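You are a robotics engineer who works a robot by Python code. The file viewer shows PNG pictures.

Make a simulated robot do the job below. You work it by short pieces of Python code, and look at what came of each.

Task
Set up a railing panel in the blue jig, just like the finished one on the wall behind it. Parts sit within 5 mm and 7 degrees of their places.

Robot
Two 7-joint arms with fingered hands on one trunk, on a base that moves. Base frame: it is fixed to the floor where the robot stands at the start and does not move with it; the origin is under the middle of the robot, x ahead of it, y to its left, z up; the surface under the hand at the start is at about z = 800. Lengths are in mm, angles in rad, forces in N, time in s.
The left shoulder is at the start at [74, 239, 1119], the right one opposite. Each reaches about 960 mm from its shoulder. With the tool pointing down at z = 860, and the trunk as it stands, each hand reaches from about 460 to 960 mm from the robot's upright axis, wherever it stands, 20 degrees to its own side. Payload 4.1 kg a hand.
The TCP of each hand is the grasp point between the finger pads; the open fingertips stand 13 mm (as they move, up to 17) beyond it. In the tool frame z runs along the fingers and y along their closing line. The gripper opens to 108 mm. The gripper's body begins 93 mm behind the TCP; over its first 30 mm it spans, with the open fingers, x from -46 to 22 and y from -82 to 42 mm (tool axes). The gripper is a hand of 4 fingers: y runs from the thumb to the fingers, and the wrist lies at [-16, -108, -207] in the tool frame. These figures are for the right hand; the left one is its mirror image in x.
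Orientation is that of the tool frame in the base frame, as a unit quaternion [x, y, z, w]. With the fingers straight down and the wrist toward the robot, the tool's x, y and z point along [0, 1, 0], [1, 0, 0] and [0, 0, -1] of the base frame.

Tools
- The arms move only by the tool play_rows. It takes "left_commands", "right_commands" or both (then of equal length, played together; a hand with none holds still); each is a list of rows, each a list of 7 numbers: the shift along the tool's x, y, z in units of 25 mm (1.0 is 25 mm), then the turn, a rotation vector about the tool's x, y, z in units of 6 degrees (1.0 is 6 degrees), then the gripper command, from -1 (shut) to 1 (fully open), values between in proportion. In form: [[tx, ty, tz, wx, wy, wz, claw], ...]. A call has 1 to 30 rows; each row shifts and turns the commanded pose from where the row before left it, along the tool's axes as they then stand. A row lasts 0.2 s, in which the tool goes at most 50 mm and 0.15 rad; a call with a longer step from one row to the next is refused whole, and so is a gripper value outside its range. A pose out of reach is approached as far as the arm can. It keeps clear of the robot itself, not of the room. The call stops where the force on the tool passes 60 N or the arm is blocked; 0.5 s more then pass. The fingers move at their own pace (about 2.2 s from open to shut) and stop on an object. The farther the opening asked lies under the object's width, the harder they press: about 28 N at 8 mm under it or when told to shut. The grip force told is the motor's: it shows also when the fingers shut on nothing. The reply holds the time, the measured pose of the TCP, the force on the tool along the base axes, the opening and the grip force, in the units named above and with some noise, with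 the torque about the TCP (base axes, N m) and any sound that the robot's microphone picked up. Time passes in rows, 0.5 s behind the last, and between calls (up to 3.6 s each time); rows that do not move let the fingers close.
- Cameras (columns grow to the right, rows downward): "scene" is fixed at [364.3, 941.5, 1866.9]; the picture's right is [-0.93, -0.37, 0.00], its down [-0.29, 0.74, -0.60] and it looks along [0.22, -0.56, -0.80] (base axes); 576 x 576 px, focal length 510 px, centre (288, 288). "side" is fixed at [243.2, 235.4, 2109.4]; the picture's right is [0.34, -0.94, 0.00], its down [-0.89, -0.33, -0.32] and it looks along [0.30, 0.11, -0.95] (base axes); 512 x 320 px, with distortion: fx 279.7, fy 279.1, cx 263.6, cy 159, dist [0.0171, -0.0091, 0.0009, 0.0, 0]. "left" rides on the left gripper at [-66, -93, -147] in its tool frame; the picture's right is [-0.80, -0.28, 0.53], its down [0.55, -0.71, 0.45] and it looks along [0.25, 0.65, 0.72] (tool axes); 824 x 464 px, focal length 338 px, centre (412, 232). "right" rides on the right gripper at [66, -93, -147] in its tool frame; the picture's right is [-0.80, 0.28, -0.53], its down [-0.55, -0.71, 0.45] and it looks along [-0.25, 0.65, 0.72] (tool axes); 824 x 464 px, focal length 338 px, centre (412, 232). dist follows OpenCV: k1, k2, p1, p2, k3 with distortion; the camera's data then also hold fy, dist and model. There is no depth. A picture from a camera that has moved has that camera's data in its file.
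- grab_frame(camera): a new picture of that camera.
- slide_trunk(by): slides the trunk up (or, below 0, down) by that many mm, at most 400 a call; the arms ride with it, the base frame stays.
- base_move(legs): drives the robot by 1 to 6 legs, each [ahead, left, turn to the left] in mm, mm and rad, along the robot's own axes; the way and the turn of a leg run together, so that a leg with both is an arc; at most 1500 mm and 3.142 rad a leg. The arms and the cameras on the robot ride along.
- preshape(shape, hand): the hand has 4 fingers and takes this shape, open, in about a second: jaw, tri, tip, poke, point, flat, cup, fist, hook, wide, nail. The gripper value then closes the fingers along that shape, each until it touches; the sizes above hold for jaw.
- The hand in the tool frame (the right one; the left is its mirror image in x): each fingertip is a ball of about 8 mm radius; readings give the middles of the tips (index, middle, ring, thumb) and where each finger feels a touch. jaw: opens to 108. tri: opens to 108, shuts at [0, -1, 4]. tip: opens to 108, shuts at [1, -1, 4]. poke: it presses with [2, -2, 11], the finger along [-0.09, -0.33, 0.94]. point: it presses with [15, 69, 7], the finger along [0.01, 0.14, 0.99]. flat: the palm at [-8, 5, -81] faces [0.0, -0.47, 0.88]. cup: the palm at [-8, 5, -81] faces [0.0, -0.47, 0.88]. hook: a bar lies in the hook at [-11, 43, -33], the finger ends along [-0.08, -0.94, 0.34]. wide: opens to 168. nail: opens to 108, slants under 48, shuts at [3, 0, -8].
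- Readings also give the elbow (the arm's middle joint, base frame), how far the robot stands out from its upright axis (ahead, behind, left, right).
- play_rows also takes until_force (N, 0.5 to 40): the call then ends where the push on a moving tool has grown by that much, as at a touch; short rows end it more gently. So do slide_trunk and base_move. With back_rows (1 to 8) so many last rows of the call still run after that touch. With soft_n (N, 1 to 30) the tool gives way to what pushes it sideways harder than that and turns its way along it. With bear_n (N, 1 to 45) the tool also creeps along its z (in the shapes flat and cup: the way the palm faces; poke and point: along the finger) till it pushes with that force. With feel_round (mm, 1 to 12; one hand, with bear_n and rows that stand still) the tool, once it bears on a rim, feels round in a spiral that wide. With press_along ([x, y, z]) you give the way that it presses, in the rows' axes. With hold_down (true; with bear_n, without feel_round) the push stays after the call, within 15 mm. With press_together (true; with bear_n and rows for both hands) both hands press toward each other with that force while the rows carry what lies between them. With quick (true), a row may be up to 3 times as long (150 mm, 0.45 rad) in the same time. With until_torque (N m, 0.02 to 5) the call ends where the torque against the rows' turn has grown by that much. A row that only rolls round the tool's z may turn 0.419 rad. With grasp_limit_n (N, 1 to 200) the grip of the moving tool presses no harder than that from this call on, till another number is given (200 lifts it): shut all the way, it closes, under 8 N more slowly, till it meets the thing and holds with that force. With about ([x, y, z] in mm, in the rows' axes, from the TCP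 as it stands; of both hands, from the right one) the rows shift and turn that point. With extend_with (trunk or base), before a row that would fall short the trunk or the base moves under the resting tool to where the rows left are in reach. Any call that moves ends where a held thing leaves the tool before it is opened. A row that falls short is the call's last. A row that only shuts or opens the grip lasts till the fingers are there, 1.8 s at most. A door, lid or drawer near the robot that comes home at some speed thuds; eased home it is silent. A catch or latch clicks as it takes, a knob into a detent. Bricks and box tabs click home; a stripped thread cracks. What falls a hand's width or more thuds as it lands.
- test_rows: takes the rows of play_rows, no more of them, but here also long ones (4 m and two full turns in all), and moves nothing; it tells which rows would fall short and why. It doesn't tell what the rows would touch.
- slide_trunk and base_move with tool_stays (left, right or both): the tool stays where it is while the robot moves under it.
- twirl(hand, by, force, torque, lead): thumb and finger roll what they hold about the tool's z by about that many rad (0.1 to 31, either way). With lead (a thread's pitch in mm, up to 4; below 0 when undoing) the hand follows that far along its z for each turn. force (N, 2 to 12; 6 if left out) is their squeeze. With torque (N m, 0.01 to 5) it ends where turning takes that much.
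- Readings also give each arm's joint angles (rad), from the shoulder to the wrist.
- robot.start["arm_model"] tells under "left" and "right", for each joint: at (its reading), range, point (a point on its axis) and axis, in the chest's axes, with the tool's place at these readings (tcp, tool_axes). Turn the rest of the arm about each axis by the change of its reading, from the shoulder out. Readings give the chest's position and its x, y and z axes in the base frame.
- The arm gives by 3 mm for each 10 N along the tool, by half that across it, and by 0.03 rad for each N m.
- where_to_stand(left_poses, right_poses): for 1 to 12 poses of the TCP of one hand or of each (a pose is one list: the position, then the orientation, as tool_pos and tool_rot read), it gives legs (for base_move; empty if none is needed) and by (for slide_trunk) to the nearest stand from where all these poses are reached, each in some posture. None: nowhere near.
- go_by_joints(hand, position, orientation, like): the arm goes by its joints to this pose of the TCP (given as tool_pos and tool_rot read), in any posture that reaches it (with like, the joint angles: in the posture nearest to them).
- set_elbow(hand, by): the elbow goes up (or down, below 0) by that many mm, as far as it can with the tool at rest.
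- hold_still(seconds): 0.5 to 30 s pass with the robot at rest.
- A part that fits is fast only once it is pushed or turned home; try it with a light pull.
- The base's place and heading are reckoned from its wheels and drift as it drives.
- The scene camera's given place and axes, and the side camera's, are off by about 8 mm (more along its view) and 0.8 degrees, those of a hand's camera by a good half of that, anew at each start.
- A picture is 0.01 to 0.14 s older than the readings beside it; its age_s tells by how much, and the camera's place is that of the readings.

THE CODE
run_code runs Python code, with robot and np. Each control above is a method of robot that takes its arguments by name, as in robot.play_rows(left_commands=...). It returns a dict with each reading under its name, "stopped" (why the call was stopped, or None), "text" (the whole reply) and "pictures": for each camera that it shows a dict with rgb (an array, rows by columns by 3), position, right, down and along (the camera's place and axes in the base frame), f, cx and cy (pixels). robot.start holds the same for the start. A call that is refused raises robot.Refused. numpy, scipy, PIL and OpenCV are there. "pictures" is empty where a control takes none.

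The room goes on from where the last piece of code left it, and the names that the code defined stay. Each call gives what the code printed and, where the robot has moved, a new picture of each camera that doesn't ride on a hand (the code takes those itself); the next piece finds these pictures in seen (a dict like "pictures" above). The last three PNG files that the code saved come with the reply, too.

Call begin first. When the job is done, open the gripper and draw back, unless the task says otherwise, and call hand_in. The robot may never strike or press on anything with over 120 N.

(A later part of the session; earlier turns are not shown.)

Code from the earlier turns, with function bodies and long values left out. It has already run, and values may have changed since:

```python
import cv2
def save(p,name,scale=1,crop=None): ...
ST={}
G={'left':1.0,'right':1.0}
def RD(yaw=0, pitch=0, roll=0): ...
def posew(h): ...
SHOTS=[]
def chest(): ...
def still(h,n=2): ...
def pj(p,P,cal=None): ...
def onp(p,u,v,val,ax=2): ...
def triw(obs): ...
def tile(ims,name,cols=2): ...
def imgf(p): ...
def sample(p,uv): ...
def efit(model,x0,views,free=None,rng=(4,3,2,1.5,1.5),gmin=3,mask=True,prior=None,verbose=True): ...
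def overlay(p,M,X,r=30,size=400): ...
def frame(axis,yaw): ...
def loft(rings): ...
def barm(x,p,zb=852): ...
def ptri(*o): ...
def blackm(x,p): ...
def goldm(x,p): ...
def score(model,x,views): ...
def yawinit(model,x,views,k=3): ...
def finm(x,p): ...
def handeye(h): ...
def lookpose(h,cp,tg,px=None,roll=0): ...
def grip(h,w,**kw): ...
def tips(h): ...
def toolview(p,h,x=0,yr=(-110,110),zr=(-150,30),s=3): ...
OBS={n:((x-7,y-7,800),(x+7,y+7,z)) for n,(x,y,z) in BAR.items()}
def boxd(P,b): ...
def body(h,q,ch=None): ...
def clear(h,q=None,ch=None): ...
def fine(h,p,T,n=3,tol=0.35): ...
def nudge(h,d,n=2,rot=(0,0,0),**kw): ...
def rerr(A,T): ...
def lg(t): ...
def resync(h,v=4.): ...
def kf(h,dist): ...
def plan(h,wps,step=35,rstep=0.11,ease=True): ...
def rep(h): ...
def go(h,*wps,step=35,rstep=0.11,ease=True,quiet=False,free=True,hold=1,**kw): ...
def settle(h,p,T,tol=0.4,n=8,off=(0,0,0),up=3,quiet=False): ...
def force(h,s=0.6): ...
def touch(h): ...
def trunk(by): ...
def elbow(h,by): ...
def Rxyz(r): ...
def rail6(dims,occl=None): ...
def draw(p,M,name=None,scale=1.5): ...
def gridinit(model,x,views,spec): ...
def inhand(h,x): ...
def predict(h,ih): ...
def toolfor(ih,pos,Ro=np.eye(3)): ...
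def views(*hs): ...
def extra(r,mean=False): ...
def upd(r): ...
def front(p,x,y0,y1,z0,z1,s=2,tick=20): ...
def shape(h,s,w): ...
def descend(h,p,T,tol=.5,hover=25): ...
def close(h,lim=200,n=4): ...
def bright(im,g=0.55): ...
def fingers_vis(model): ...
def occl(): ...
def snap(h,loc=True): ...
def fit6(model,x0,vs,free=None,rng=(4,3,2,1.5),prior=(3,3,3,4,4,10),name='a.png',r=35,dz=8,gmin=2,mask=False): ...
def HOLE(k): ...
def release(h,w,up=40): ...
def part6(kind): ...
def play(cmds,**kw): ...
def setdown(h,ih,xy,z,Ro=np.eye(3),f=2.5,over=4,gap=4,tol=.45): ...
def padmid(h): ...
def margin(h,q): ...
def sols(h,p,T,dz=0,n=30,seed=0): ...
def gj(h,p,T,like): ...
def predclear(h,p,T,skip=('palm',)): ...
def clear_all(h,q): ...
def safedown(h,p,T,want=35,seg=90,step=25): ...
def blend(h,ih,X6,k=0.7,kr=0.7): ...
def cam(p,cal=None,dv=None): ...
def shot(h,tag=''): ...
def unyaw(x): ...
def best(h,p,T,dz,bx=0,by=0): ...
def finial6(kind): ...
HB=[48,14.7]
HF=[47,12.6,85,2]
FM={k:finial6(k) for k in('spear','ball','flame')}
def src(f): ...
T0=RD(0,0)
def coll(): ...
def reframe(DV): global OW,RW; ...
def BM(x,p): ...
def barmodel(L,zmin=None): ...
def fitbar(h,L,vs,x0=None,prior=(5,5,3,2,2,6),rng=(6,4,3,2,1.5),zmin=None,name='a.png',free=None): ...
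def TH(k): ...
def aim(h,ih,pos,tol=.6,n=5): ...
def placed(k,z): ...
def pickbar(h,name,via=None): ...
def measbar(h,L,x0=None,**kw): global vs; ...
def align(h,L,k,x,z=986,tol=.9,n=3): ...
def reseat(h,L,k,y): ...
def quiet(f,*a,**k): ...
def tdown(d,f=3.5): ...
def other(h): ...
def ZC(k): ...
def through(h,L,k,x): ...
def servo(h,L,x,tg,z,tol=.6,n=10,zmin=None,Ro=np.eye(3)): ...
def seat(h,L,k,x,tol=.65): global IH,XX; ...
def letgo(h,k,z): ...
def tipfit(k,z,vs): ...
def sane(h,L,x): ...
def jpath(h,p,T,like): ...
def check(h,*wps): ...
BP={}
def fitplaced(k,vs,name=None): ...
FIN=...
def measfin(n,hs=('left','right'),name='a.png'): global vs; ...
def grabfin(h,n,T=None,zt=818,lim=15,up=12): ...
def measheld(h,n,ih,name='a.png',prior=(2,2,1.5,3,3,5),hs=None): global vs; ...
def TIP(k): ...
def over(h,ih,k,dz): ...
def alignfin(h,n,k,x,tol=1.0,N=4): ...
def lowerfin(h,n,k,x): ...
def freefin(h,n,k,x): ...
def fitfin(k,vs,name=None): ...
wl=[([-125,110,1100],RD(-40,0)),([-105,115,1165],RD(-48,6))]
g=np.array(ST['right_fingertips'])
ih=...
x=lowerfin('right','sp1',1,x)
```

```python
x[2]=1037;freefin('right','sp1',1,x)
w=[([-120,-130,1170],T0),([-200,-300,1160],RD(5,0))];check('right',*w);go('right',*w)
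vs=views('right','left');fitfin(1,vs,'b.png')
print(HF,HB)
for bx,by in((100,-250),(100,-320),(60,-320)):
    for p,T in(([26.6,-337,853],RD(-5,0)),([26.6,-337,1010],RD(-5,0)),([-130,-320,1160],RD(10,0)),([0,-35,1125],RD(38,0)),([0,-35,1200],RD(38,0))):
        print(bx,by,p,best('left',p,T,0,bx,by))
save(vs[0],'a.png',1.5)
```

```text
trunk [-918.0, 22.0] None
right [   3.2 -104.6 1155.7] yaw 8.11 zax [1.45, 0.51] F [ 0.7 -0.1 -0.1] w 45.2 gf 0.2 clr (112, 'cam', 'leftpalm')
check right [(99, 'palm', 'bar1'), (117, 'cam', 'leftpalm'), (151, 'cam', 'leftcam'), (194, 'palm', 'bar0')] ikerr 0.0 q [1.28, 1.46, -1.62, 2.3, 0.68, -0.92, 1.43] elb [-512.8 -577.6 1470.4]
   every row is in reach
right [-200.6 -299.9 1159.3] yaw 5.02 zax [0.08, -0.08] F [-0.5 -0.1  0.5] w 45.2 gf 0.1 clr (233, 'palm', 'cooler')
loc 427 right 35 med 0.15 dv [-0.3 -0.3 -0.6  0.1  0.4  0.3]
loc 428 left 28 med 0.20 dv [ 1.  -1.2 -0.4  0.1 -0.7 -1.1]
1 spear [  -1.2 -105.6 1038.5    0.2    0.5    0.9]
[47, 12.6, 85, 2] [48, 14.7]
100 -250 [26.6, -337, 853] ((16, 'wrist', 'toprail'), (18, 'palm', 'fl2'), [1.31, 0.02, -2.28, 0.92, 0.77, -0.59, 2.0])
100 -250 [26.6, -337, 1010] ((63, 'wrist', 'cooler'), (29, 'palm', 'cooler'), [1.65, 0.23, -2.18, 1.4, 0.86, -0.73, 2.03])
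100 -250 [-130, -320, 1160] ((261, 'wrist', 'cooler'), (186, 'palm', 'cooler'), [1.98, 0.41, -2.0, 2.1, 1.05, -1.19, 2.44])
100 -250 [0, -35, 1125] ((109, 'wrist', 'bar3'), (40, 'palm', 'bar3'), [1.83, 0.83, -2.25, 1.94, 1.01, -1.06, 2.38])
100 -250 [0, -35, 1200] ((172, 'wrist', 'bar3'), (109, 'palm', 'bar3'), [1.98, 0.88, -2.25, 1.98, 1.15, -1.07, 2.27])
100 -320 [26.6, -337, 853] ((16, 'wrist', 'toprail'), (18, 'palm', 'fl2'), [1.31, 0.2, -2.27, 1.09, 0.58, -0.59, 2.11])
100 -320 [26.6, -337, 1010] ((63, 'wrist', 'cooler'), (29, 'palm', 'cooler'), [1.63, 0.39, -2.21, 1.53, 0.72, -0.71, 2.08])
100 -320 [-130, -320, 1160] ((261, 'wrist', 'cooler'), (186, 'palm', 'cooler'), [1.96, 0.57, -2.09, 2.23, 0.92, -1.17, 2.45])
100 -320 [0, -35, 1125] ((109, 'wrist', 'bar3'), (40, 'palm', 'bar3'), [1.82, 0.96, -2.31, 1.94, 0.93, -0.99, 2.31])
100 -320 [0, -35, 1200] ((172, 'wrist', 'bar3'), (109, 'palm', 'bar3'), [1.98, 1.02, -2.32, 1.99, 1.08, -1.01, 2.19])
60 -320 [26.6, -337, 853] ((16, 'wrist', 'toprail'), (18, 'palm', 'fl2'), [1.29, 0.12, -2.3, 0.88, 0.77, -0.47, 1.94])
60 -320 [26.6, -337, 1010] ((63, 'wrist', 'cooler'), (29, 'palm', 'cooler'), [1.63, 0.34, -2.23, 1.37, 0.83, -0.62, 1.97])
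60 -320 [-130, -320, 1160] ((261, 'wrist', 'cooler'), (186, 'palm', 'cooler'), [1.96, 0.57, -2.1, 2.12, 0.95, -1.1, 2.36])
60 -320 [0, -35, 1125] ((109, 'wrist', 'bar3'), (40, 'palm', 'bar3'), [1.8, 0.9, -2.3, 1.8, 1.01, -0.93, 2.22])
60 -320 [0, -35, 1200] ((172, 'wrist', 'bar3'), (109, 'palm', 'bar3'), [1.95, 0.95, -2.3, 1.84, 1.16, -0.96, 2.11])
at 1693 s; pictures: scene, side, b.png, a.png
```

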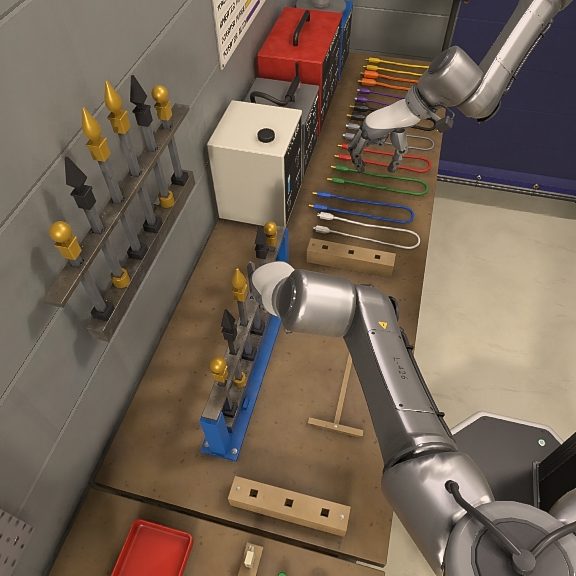

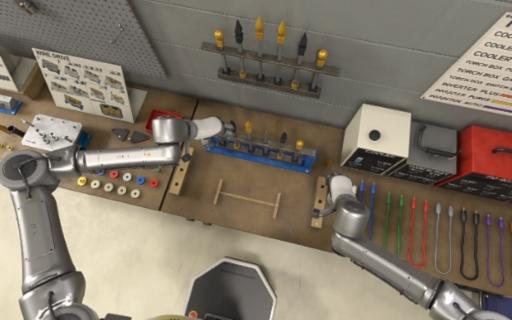

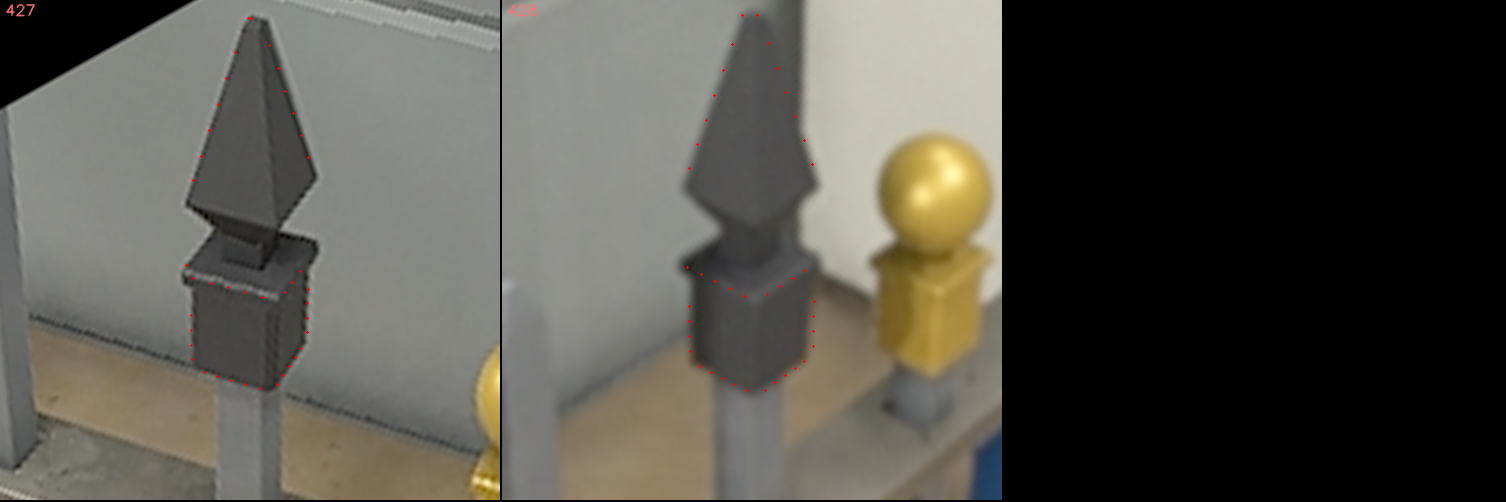

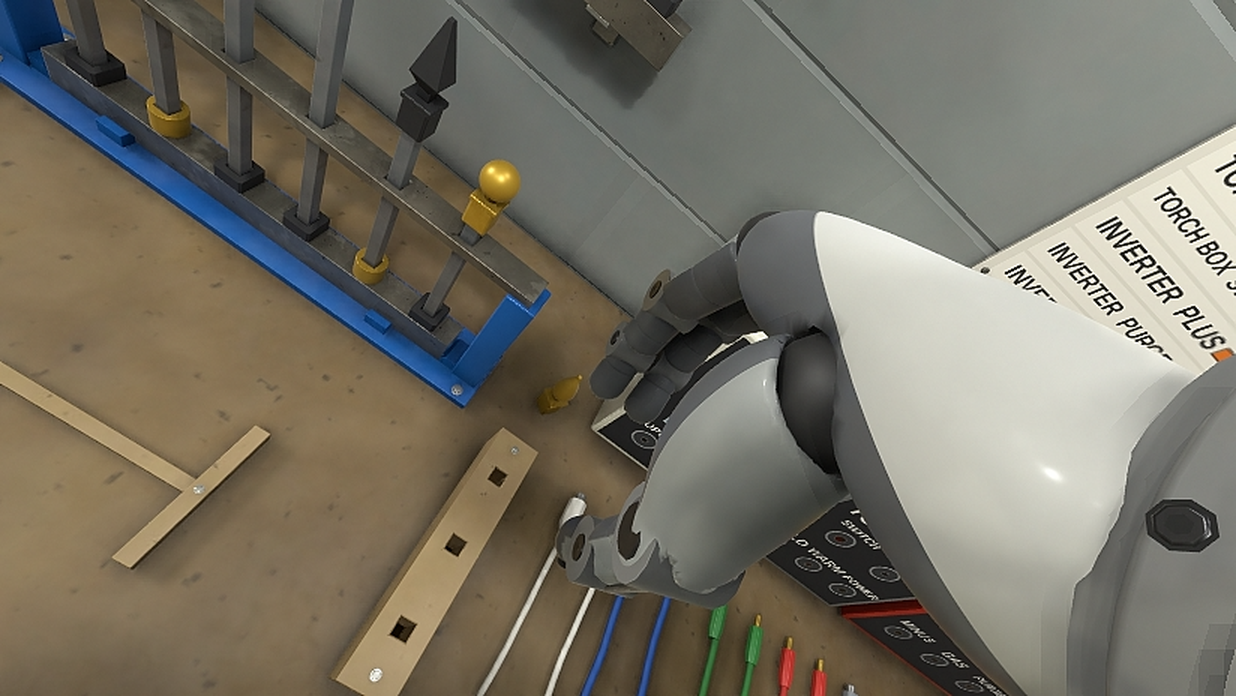

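```python
w=[([-170,130,1190],RD(-25,0)),([-235,160,1190],RD(-5,0))];check('left',*w);go('left',*w)
w=[([-235,-300,1170],RD(10,0))];check('right',*w);go('right',*w)
print(ST['robot x, y, heading'])
r=upd(robot.base_move(legs=[[0,-320,0],[95,0,0]]));extra(r);print(r['stopped'],ST['robot x, y, heading'])
for h in G: resync(h);rep(h)
print(chest()[0])
DV=[];coll()
```

```text
check left [(135, 'palm', 'bar3'), (144, 'palm', 'bar4')] ikerr 0.0 q [1.18, 1.15, -1.33, 2.45, 0.72, -1.38, 1.57] elb [-432.   514.9 1413.1]
   every row is in reach
left [-235.9  158.1 1190.4] yaw -5.13 zax [0.27, 0.22] F [-0.5 -0.2 -0.1] w 45.5 gf 0.0 clr (240, 'palm', 'bar4')
check right [(262, 'palm', 'cooler'), (278, 'palm', 'bar0')] ikerr 0.0 q [1.35, 1.53, -1.76, 2.38, 0.61, -0.84, 1.43] elb [-534.7 -586.  1499.8]
   every row is in reach
right [-236.5 -300.  1168.9] yaw 9.93 zax [0.17, -0.16] F [ 0.  -0.6  1. ] w 45.2 gf 0.0 clr (265, 'palm', 'cooler')
[-97.0, 309.1, 0.113]
None [31.2, -2.6, 0.114]
left [-139.1 -166.4 1190.7] yaw -5.29 zax [0.11, 0.23] F [0.1 0.8 0.3] w 45.5 gf 0.0 clr (172, 'palm', 'bar1')
right [-138.9 -625.9 1169.1] yaw 9.83 zax [0.0, 0.0] F [0.3 0.9 0.7] w 45.2 gf 0.0 clr (182, 'palm', 'cooler')
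[-677.8 -326.3 1420.4]
loc 429 left 20 med 0.19 dv [ 1.1  2.6 -1.1  3.2 -0.7  5.5]
loc 430 right 15 med 0.45 dv [ 1.1  2.2  0.9  2.6 -1.3  2.5]
at 1700 s; pictures: scene, side
```

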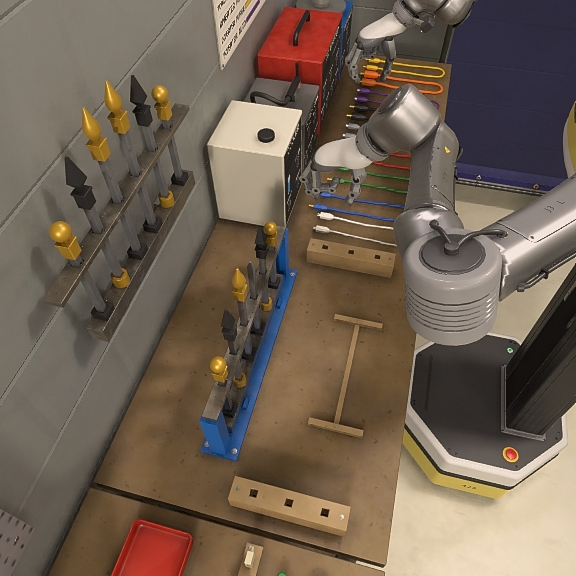

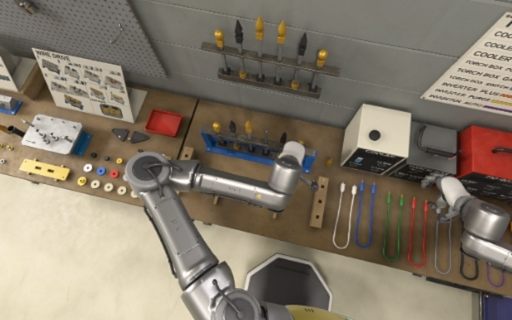

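```python
pR=lookpose('right',np.array([-290,-540,1180.]),[20,-320,900],(230,190))
w=[pR];check('right',*w);go('right',*w)
w=[([-120,-90,1190],RD(-10,0))];check('left',*w);go('left',*w);coll()
w=[([-130,-200,1130],RD(0,0))];check('left',*w);go('left',*w);coll()
reframe(DV)
vs=views('left','right');save(vs[0],'b.png',1.3);save(vs[1],'c.png',1.3)
f=measfin('fl2')
```

```text
look yaw,pitch [19.7 21.5] tcp [-138.1 -553.2 1071.9]
check right [(147, 'palm', 'cooler'), (225, 'wrist', 'cooler')] ikerr 0.0 q [0.8, 1.3, -1.58, 2.2, -0.4, -0.78, 1.82] elb [-430.8 -905.8 1359.3]
   every row is in reach
right [-139.8 -553.5 1071. ] yaw 19.80 zax [19.42, 6.9] F [-0.3 -0.2  0.3] w 45.2 gf 0.1 clr (152, 'palm', 'cooler')
check left [(152, 'palm', 'bar3'), (154, 'palm', 'bar1')] ikerr 0.0 q [1.12, 1.36, -1.3, 2.38, 0.78, -1.12, 1.32] elb [-399.2  236.  1435.3]
   every row is in reach
left [-119.7  -88.3 1190.1] yaw -9.91 zax [-0.16, 0.02] F [ 0.5 -0.4  0.1] w 45.5 gf 0.0 clr (159, 'palm', 'bar3')
loc 431 left 23 med 0.15 dv [ 0.1  2.3  0.2  1.8 -0.7  4. ]
loc 432 right 14 med 0.37 dv [ 1.8  3.5  1.3  2.4 -1.6  4.6]
check left [(128, 'palm', 'bar1'), (157, 'palm', 'bar0'), (163, 'palm', 'bar3')] ikerr 0.0 q [1.13, 0.97, -1.41, 2.34, 0.57, -1.47, 1.7] elb [-306.   149.9 1359.7]
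   every row is in reach
left [-129.7 -200.1 1130.3] yaw -0.26 zax [0.0, 0.0] F [-0.6  0.1 -0.3] w 45.5 gf 0.0 clr (135, 'palm', 'bar1')
loc 433 left 20 med 0.20 dv [-0.   2.8  0.1  1.8 -0.1  7.4]
loc 434 right 12 med 0.33 dv [ 0.2  3.   0.9  2.3 -0.1  4.5]
shift [-0.9  3.3  4.3] res [-1.2  0.1 -0.6  0.7  0.5  0.9 -0.6  0.5  0.1 -0.3 -0.8 -0.2  0.  -0.1 -1.6  1.3 -0.3 -0.1]
loc 435 left 19 med 0.16 dv [-0.   0.6  0.   0.  -0.2  3.3]
loc 436 right 17 med 0.17 dv [ 1.   1.3  0.   0.5 -0.   2.5]
loc 437 left 19 med 0.22 dv [-0.   0.6  0.1  0.  -0.2  3.6]
loc 438 right 18 med 0.17 dv [ 1.1  1.4  0.1  0.4 -0.   2.5]
[26.38, -336.93, 802.2, 0.0, 0.0, -39.94] n 83 mad 0.24
at 1707 s; pictures: scene, side, b.png, c.png, a.png
```

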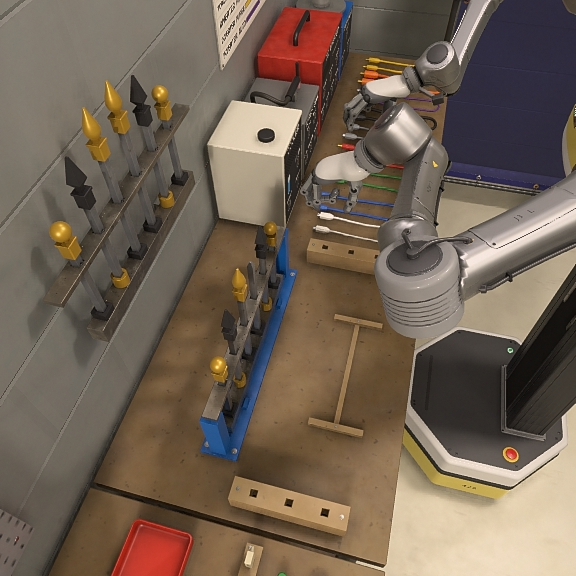

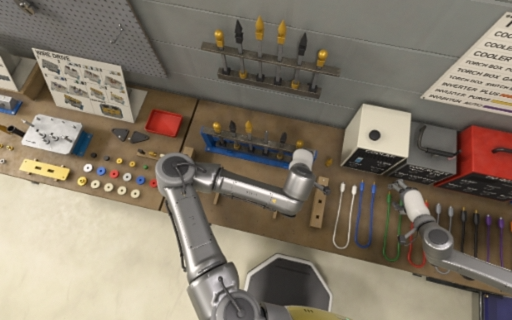

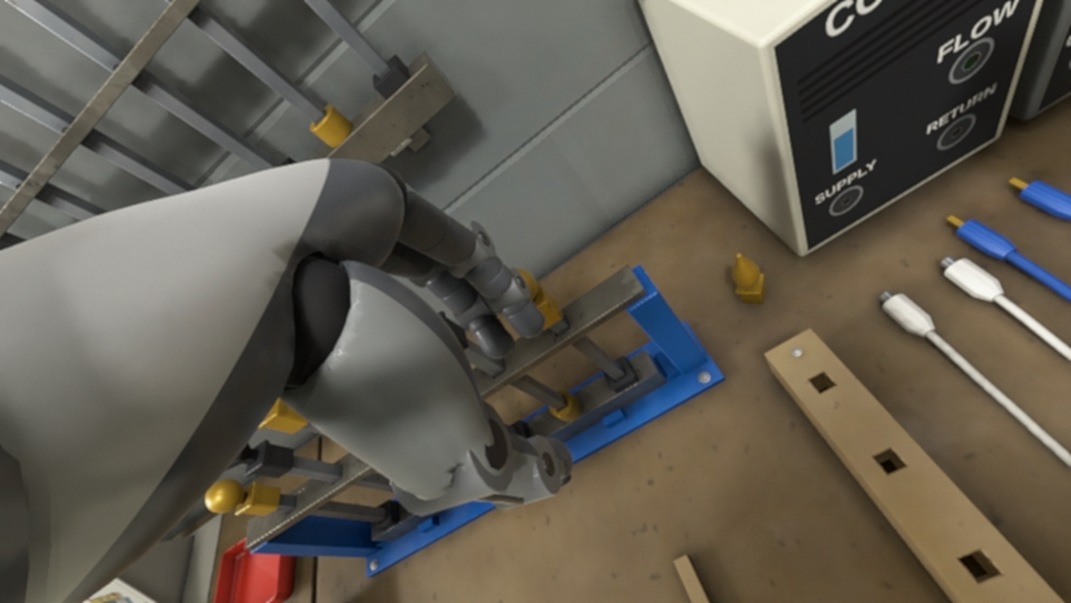

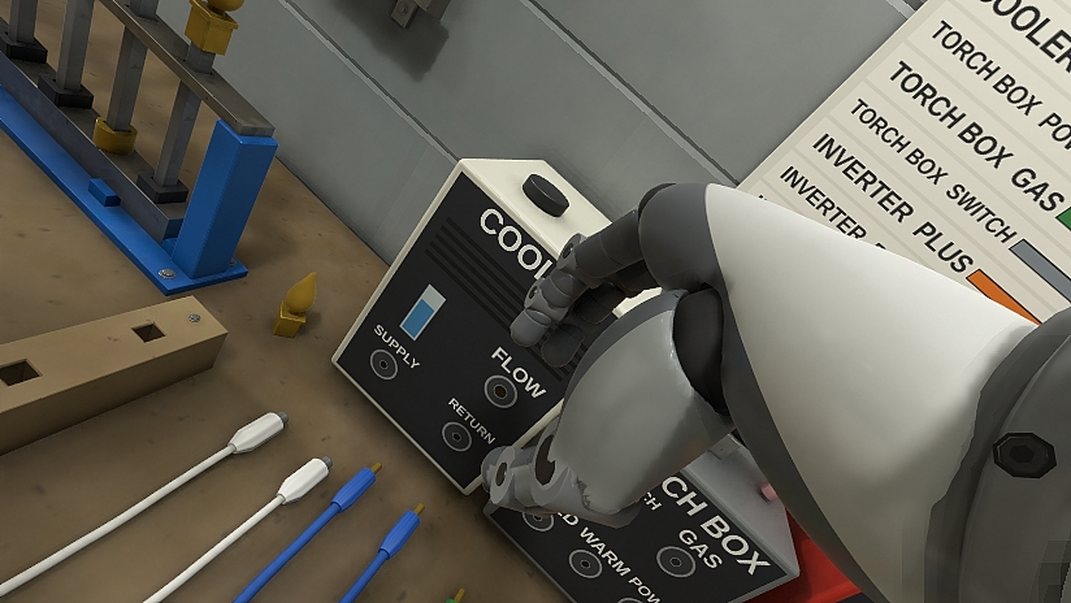

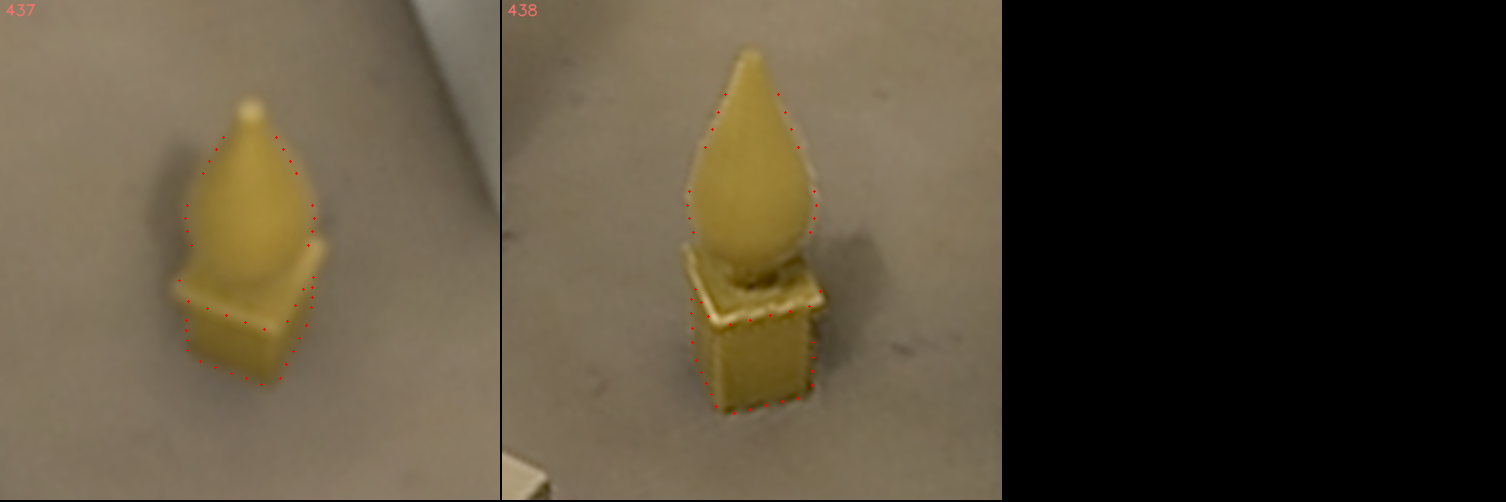

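```python
A,B=SHOTS[435],SHOTS[436];s=1/1.3
print(triw([(A,803*s,255*s),(B,334*s,359*s)]),triw([(A,766*s,46*s),(B,462*s,161*s)]),onp(A,699*s,166*s,802.2))
print('post',onp(B,276*s,143*s,971),onp(B,240*s,140*s,971),onp(A,657*s,290*s,971))
a,b,c=FIN['fl2'][1]
for yaw,pit in((3,0),(8,0),(3,6),(8,6)):
    T=RD(yaw,pit);print(yaw,pit)
    check('left',([-100,-325,1100],T),([-40,b,1020],T),([a,b,935],T),([a,b,853],T))
```

```text
(array([  31. , -397.4,  816.9]), [0.8, 0.8]) (array([  28.4, -398.1, 1069.5]), [0.7, 0.7]) [ 238.7 -393.5  802.2]
post [  15.5 -254.8  971. ] [ -16.5 -253.3  971. ] [ -14.6 -257.6  971. ]
3 0
check left [(19, 'palm', 'fl2'), (26, 'wrist', 'toprail'), (29, 'palm', 'cooler'), (31, 'palm', 'postR')] ikerr 0.0 q [0.97, 0.21, -1.55, 1.01, 0.39, -0.92, 1.6] elb [-285.8  -90.2 1196.5]
   every row is in reach
8 0
check left [(20, 'palm', 'fl2'), (28, 'palm', 'cooler'), (31, 'palm', 'toprail'), (32, 'wrist', 'cooler')] ikerr 0.0 q [0.98, 0.19, -1.57, 0.99, 0.4, -0.97, 1.68] elb [-284.9  -99.2 1197.9]
   every row is in reach
3 6
check left [(20, 'palm', 'fl2'), (29, 'palm', 'cooler'), (31, 'palm', 'toprail'), (96, 'cam', 'rightpalm')] ikerr 0.0 q [0.93, 0.22, -1.55, 1.03, 0.2, -0.93, 1.71] elb [-295.2  -83.2 1184. ]
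   every row is in reach
8 6
check left [(21, 'palm', 'fl2'), (28, 'palm', 'cooler'), (31, 'palm', 'toprail'), (43, 'wrist', 'cooler')] ikerr 0.0 q [0.94, 0.19, -1.57, 1.01, 0.23, -0.99, 1.78] elb [-293.6  -93.9 1185.9]
   every row is in reach
at 1707 s; pictures: scene, side
```

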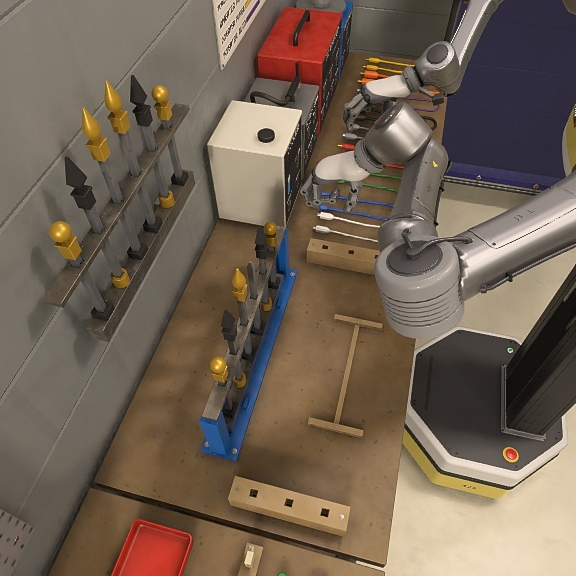

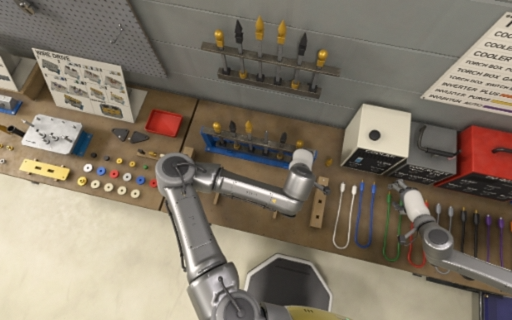

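```python
OBS['cooler']=((25,-1300,800),(235,-393,1105))
TF=RD(6,3)
w=[([-100,-325,1100],TF),([-45,b,1020],TF)];check('left',*w);go('left',*w,step=25)
r=go('left',([a,b,925],TF),step=5,ease=False,until_force=3);print(r['stopped'],clear('left'))
f=measfin('fl2',name='b.png');save(vs[1],'a.png',1.5);save(vs[0],'c.png',1.3)
```

```text
check left [(60, 'palm', 'cooler'), (92, 'cam', 'rightpalm'), (124, 'cam', 'rightcam'), (138, 'palm', 'bar1')] ikerr 0.0 q [1.13, 0.48, -1.53, 1.75, 0.44, -1.42, 1.81] elb [-250.3   -8.8 1279.5]
   every row is in reach
left [ -44.2 -335.6 1018.9] yaw 6.09 zax [3.08, 0.32] F [ 0.  -0.5  0.1] w 45.5 gf 0.0 clr (61, 'palm', 'cooler')
left [  26.2 -339.   924.6] yaw 6.00 zax [3.16, 0.23] F [ 0.1 -0.4 -0.4] w 45.5 gf 0.1 clr (27, 'palm', 'cooler')
None [(27, 'palm', 'cooler'), (42, 'palm', 'toprail'), (46, 'palm', 'postR')]
localize: few 5
loc 440 right 11 med 0.16 dv [ 0.6  1.4  0.2  0.4 -0.1  1.6]
[26.03, -337.21, 802.2, 0.0, 0.0, -37.58] n 68 mad 0.30
at 1715 s; pictures: scene, side, b.png, a.png, c.png
```

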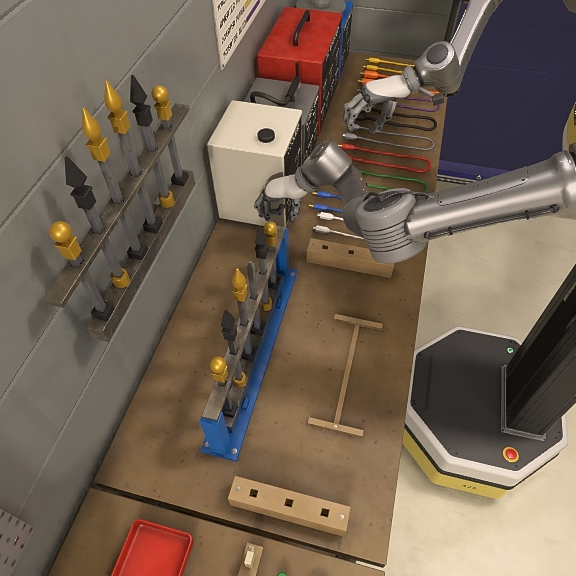

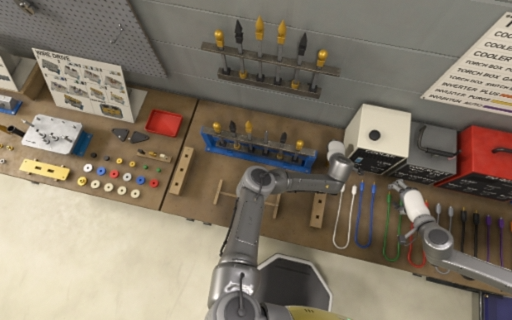

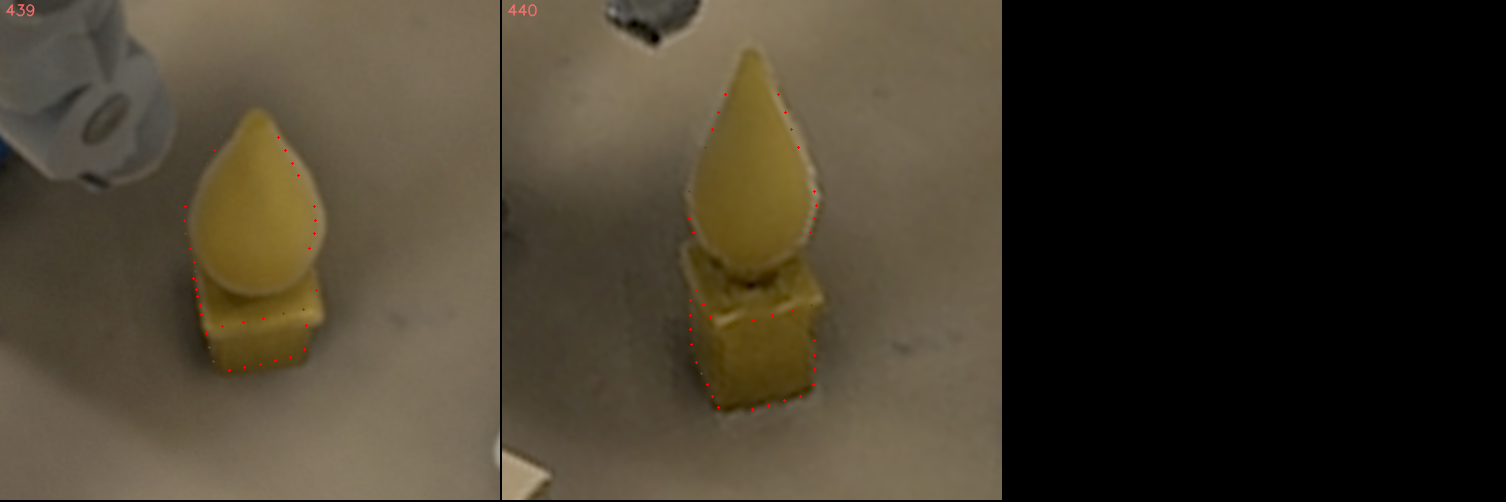

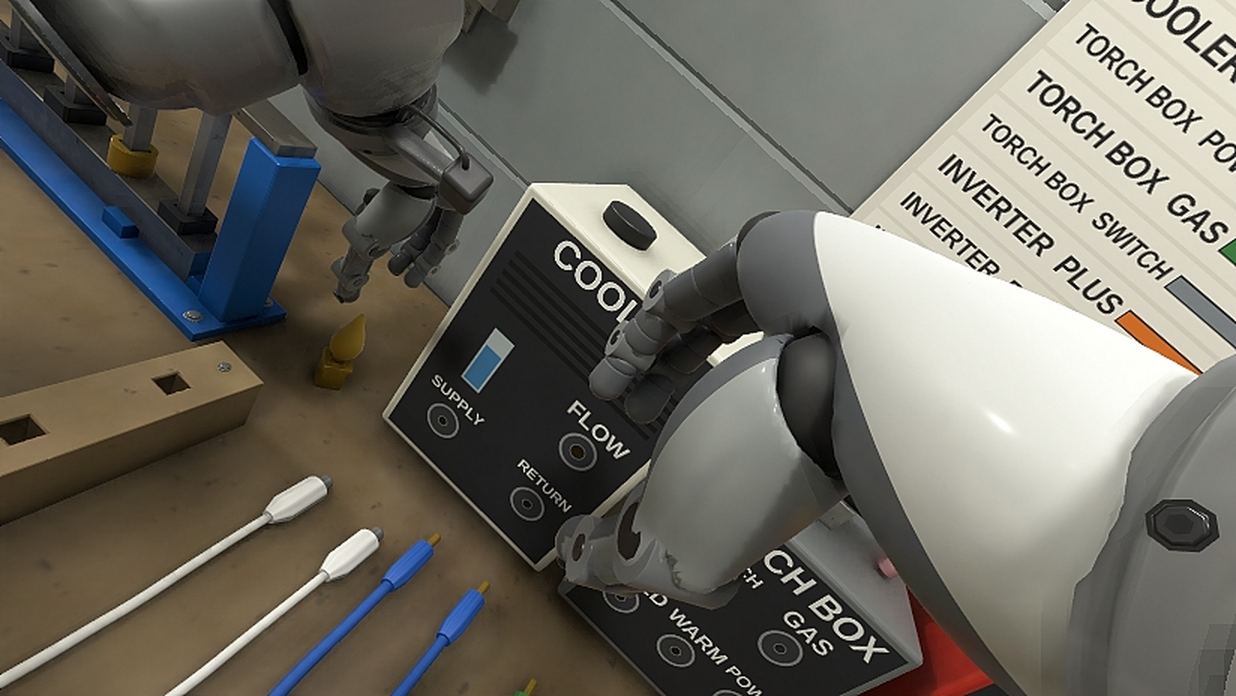

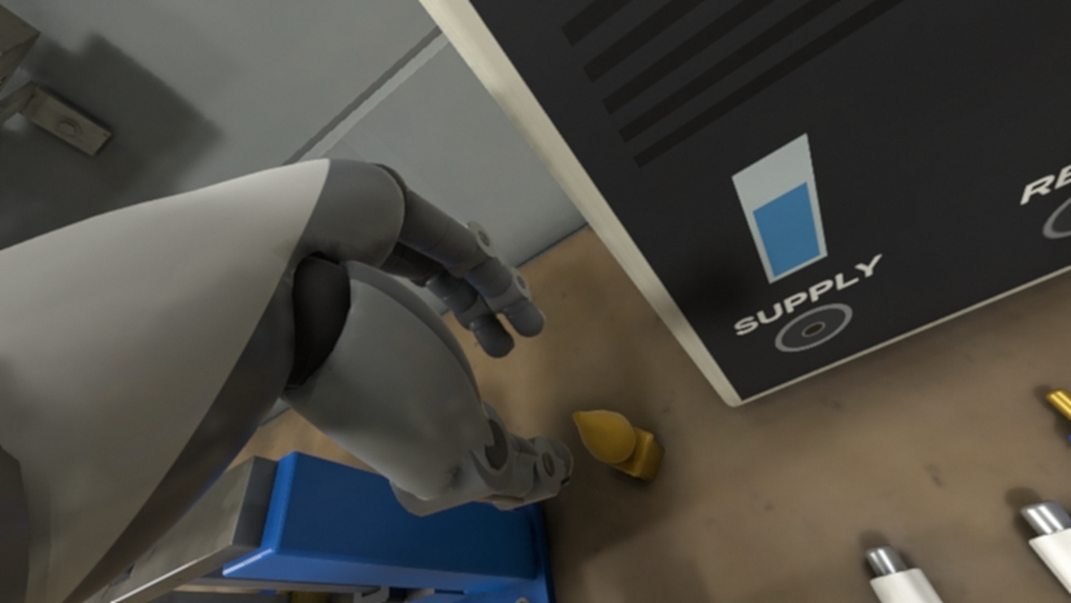

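```python
f1=fit6(FM['flame'],np.r_[26.8,-338,802.2,0,0,-41],[vs[0]],free=[0,1],rng=(3,2,1.5),name=None)
a,b=f1[:2];c=-41.;h='left';p=np.array([a,b,853.3])
settle(h,[a,b,908],TF,tol=.9,n=3)
r=go(h,(p+[0,0,3],TF),step=4,ease=False,until_force=3);print(r['stopped'],clear(h))
if not r['stopped']:
    settle(h,p,TF,tol=.6,n=5,up=1.5)
    close(h,10);resync(h,.5);p0,T1=posew(h);ih=inhand(h,np.r_[a,b,802.2,0,0,c])
    go(h,(p0+[0,0,12],TF),step=3,quiet=True);still(h,5);print('F',force(h)[0],ST[h+'_touch'],ST['left_fingertips'])
    x=measheld(h,'fl2',ih)
```

```text
[25.06, -339.27, 802.2, 0.0, 0.0, -41.0] n 34 mad 0.43
settle n 3 e [1.64, -0.16, -1.1] left [  26.7 -339.4  906.9] yaw 6.00 zax [3.24, 0.15] F [-0.9 -0.7  0.2] w 45.5 gf 0.1 clr (27, 'palm', 'cooler')
left [  25.3 -339.8  858.3] yaw 6.00 zax [2.84, 0.23] F [0.6 0.5 0.5] w 45.5 gf 0.1 clr (26, 'palm', 'cooler')
None [(26, 'palm', 'cooler'), (27, 'palm', 'fl2'), (33, 'palm', 'postR')]
settle n 5 e [0.37, 0.18, 0.6] left [  25.4 -339.1  853.9] yaw 5.99 zax [2.92, 0.48] F [-0.7  0.2 -0.2] w 45.5 gf 0.0 clr (24, 'palm', 'fl2')
left [  23.3 -339.1  853.2] yaw 6.08 zax [2.92, 0.48] F [0.  0.1 0.6] w 17.8 gf 9.6 clr (24, 'palm', 'fl2')
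  tips [[-9.8, 16.3, 6.0], [9.8, 15.2, 3.3], [26.7, -4.0, -71.0], [0.2, -17.8, 2.4]] touch [[-7.2, 13.0, 5.6], [6.6, 10.4, 4.8], None, [-0.2, -12.1, 4.1]]
F [-0.2  0.1 -0.9] [[-5.7, 11.9, 5.6], [6.1, 10.5, 4.7], None, [0.2, -11.5, 4.4]] [[-8.5, 16.6, 4.0], [9.8, 15.2, 3.3], [26.7, -4.0, -71.0], [0.2, -17.8, 2.4]]
localize: few 3
loc 442 right 6 med 0.14 dv [ 0.4  1.3  0.3  0.6 -0.7  1.2]
[27.57, -333.38, 809.32, 4.23, 4.08, -38.54] n 42 mad 0.20
  moved [ 1.5  5.3 -5.4  4.2  4.1  2.5]
at 1732 s; pictures: scene, side, a.png
```

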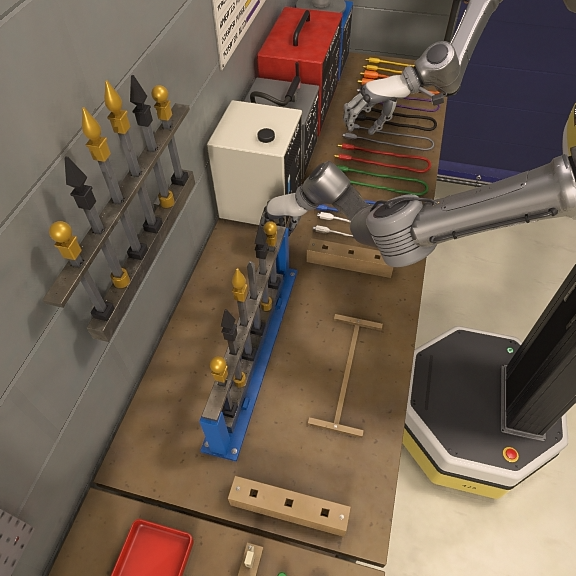

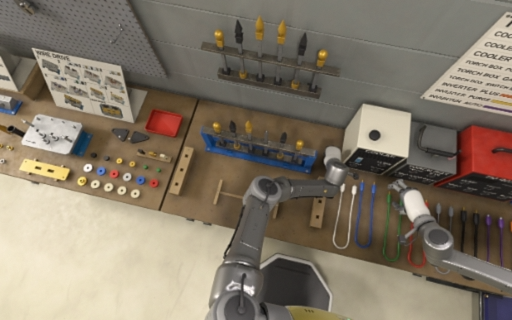

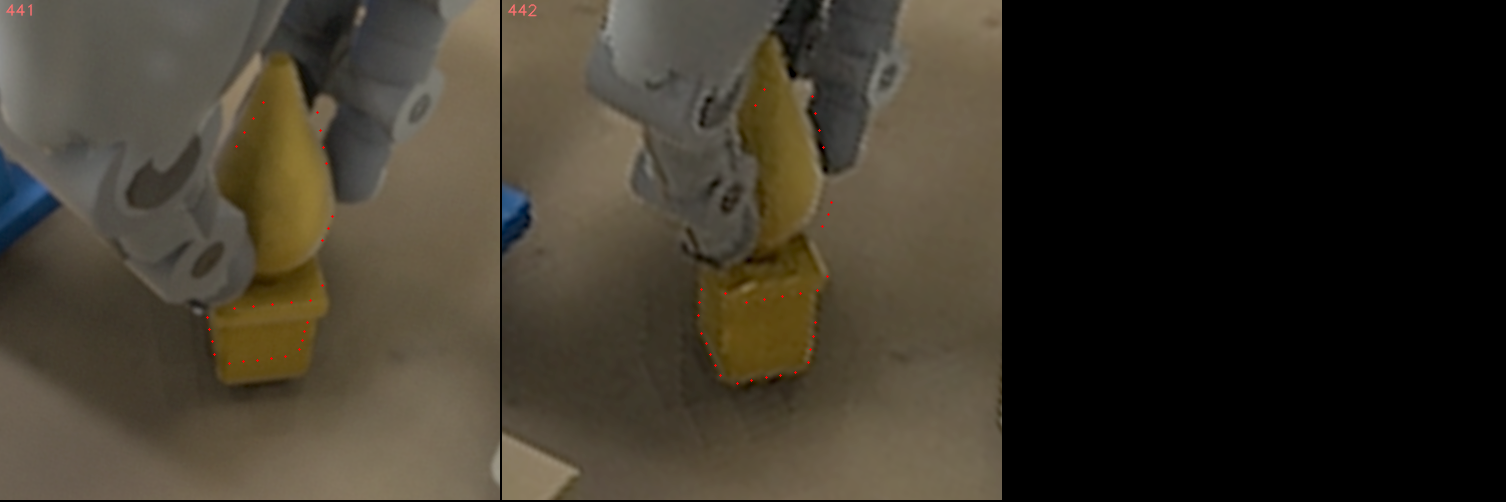

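```python
ims=[]
for i in range(4):
    F=force('left',2.5)[0];print(F,ST['left_touch'],ST['left_width'],ST['left_finger_force'])
    p=snap('left',False);ims.append(cv2.resize(p['rgb'][230:430,330:530],None,fx=2,fy=2,interpolation=cv2.INTER_CUBIC))
tile([bright(i) for i in ims],'b.png',4)
vs=views('left','right');vs[0]['dv']=np.array([.5,1.2,0,0,0,0.])
def finsearch(kd,x0,vs,n=40,sd=(2,2,2,4,4,4),seed=0):
    rs=np.random.RandomState(seed);m=fingers_vis(FM[kd]);out=[]
    for i in range(n):
        y=quiet(efit,m,x0+rs.randn(6)*sd*(i>0),vs,rng=(4,3,2,1.5),prior=(4,4,4,8,8,8),mask=False,gmin=2);s=0
        for q in vs:
            M=m(y,q);M=M[M[:,6]>0];uv=pj(q,M[:,:3]);t=pj(q,M[:,:3]+M[:,3:6]*.5)-uv;t/=np.linalg.norm(t,axis=1,keepdims=True)+1e-9;nn=np.c_[-t[:,1],t[:,0]]*.7
            s+=np.sqrt(np.linalg.norm(sample(q,uv+nn)-sample(q,uv-nn),axis=-1)).mean()
        out.append((s,y))
    out.sort(key=lambda o:-o[0])
    for s,y in out[:4]: print(round(s,2),y)
    return out[0][1]
x0=predict('left',ih);print(x0);x=finsearch('flame',x0,vs,n=16)
tile([bright(overlay(p,fingers_vis(FM['flame'])(x,p),x[:3]+[0,0,30],55,500),.7) for p in vs],'a.png',2)
```

```text
[ 0.  -0.1 -0.5] [[-6.5, 11.1, 4.3], [5.6, 11.5, 5.3], None, [-0.1, -11.6, 4.7]] 17.5 10.3
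[ 0.   0.1 -0.6] [[-6.8, 10.7, 5.5], [5.7, 10.6, 5.0], None, [0.2, -11.6, 3.7]] 18.6 9.9
[-0.   0.  -0.7] [[-6.9, 12.5, 5.3], [6.8, 11.1, 4.2], None, [-0.2, -11.2, 3.6]] 18.8 10.0
[-0.  -0.1 -0.6] [[-7.5, 11.3, 4.8], [6.2, 10.8, 4.6], None, [0.0, -12.1, 4.0]] 19.1 10.4
localize: few 3
loc 448 right 6 med 0.27 dv [ 0.4  1.2  0.4  0.5 -0.7  1.2]
[  26.  -338.7  814.7    0.     0.   -41. ]
8.91 [  24.9 -335.7  811.1   -4.5    7.6  -40.1]
8.88 [  19.8 -341.1  817.7   -6.4    5.4  -40.1]
8.63 [  24.6 -336.   812.1   -0.9    4.1  -39.3]
8.59 [  24.7 -335.9  811.9   -0.8    4.   -39.4]
at 1742 s; pictures: scene, side, b.png, a.png
```

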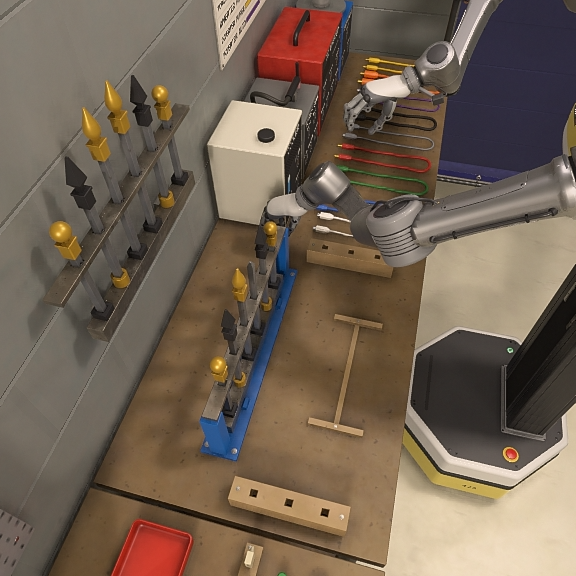

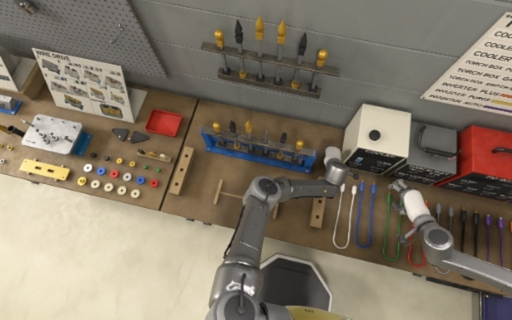

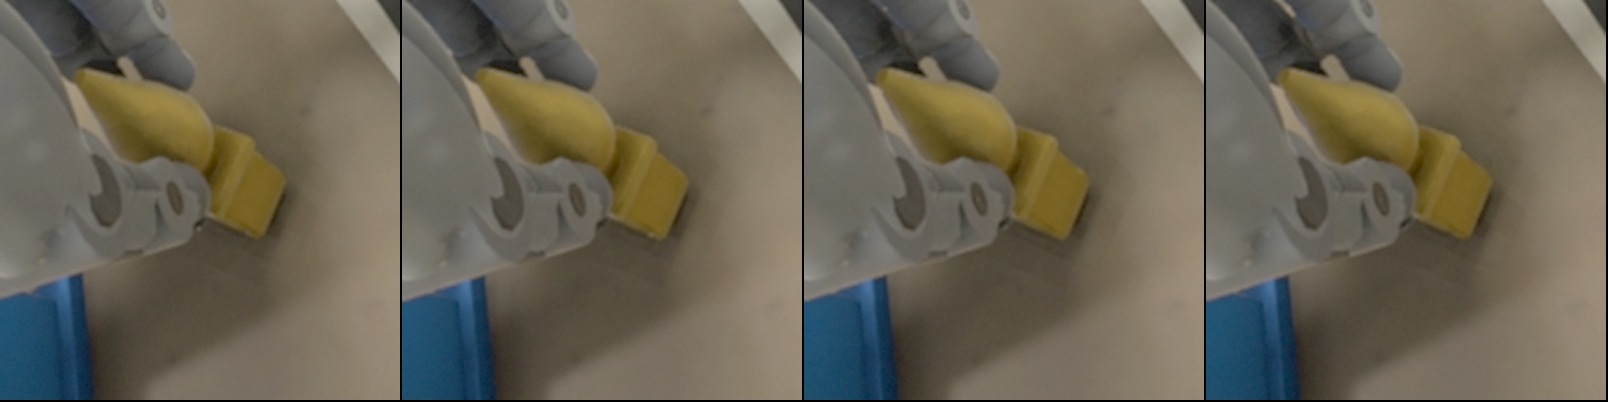

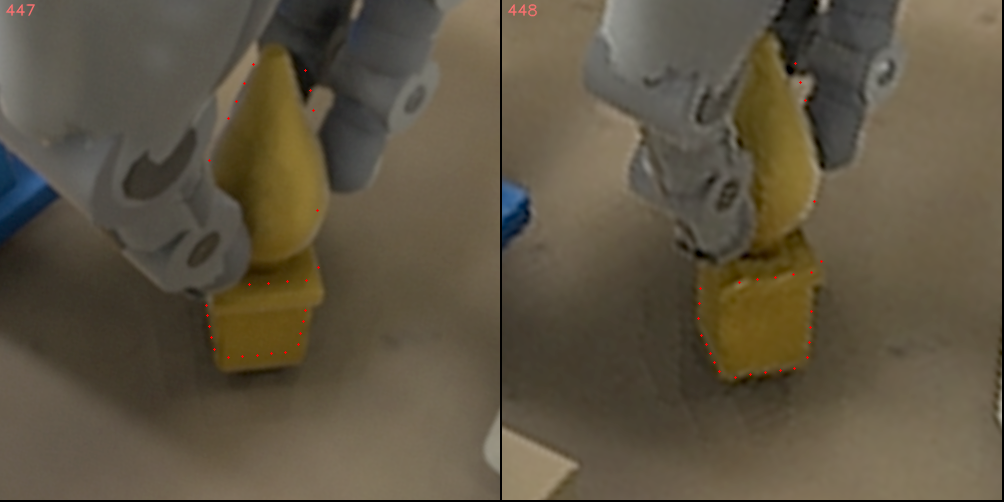

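```python
OBS.pop('fl2');x=np.array([23.5,-337.5,813,-2,5,-40]);ih=inhand('left',x)
r=go('left',([25,-338,935],TF),step=5,ease=False,until_force=3)
if r['stopped']: raise RuntimeError('touch')
w=[([-50,-336,1030],TF),([-120,-300,1120],RD(0,0))];check('left',*w);go('left',*w,step=15);print(ST['left_touch'])
for yw in(-45,45):
    try: check('left',([-130,-100,1190],RD(yw*.6,0)),([-100,-35,1190],RD(yw,0)),([0,-35,1190],RD(yw,0)),([0,-35,1123],RD(yw,0)))
    except Exception as e: print(e)
```

```text
left [  27.4 -337.1  936.7] yaw 6.08 zax [2.92, 0.48] F [ 0.4  0.9 -0.6] w 19.1 gf 10.2 clr (28, 'palm', 'cooler')
check left [(34, 'palm', 'cooler'), (65, 'palm', 'toprail'), (93, 'cam', 'rightpalm'), (152, 'cam', 'rightcam')] ikerr 0.0 q [1.16, 0.68, -1.4, 2.19, 0.57, -1.61, 1.74] elb [-255.5   56.3 1323. ]
   every row is in reach
left [-117.8 -297.8 1121.2] yaw 0.14 zax [-0.17, -0.15] F [ 0.3 -0.  -0.6] w 18.0 gf 9.7 clr (153, 'cam', 'rightcam')
[[-6.7, 10.3, 5.3], [6.0, 11.5, 4.5], None, [-0.2, -12.6, 4.2]]
check left [(15, 'palm', 'bar3'), (72, 'wrist', 'bar3'), (124, 'palm', 'model'), (140, 'palm', 'bar1')] ikerr 0.0 q [1.19, 1.22, -1.38, 1.76, 1.54, -0.64, -0.0] elb [-357.   208.1 1424.9]
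   every row is in reach
check left [(38, 'palm', 'bar3'), (56, 'palm', 'bar1'), (165, 'palm', 'bar0')] ikerr 0.0 q [1.23, 1.02, -1.46, 1.88, 0.82, -1.52, 2.02] elb [-304.2  156.2 1399.3]
   every row is in reach
at 1750 s; pictures: scene, side
```

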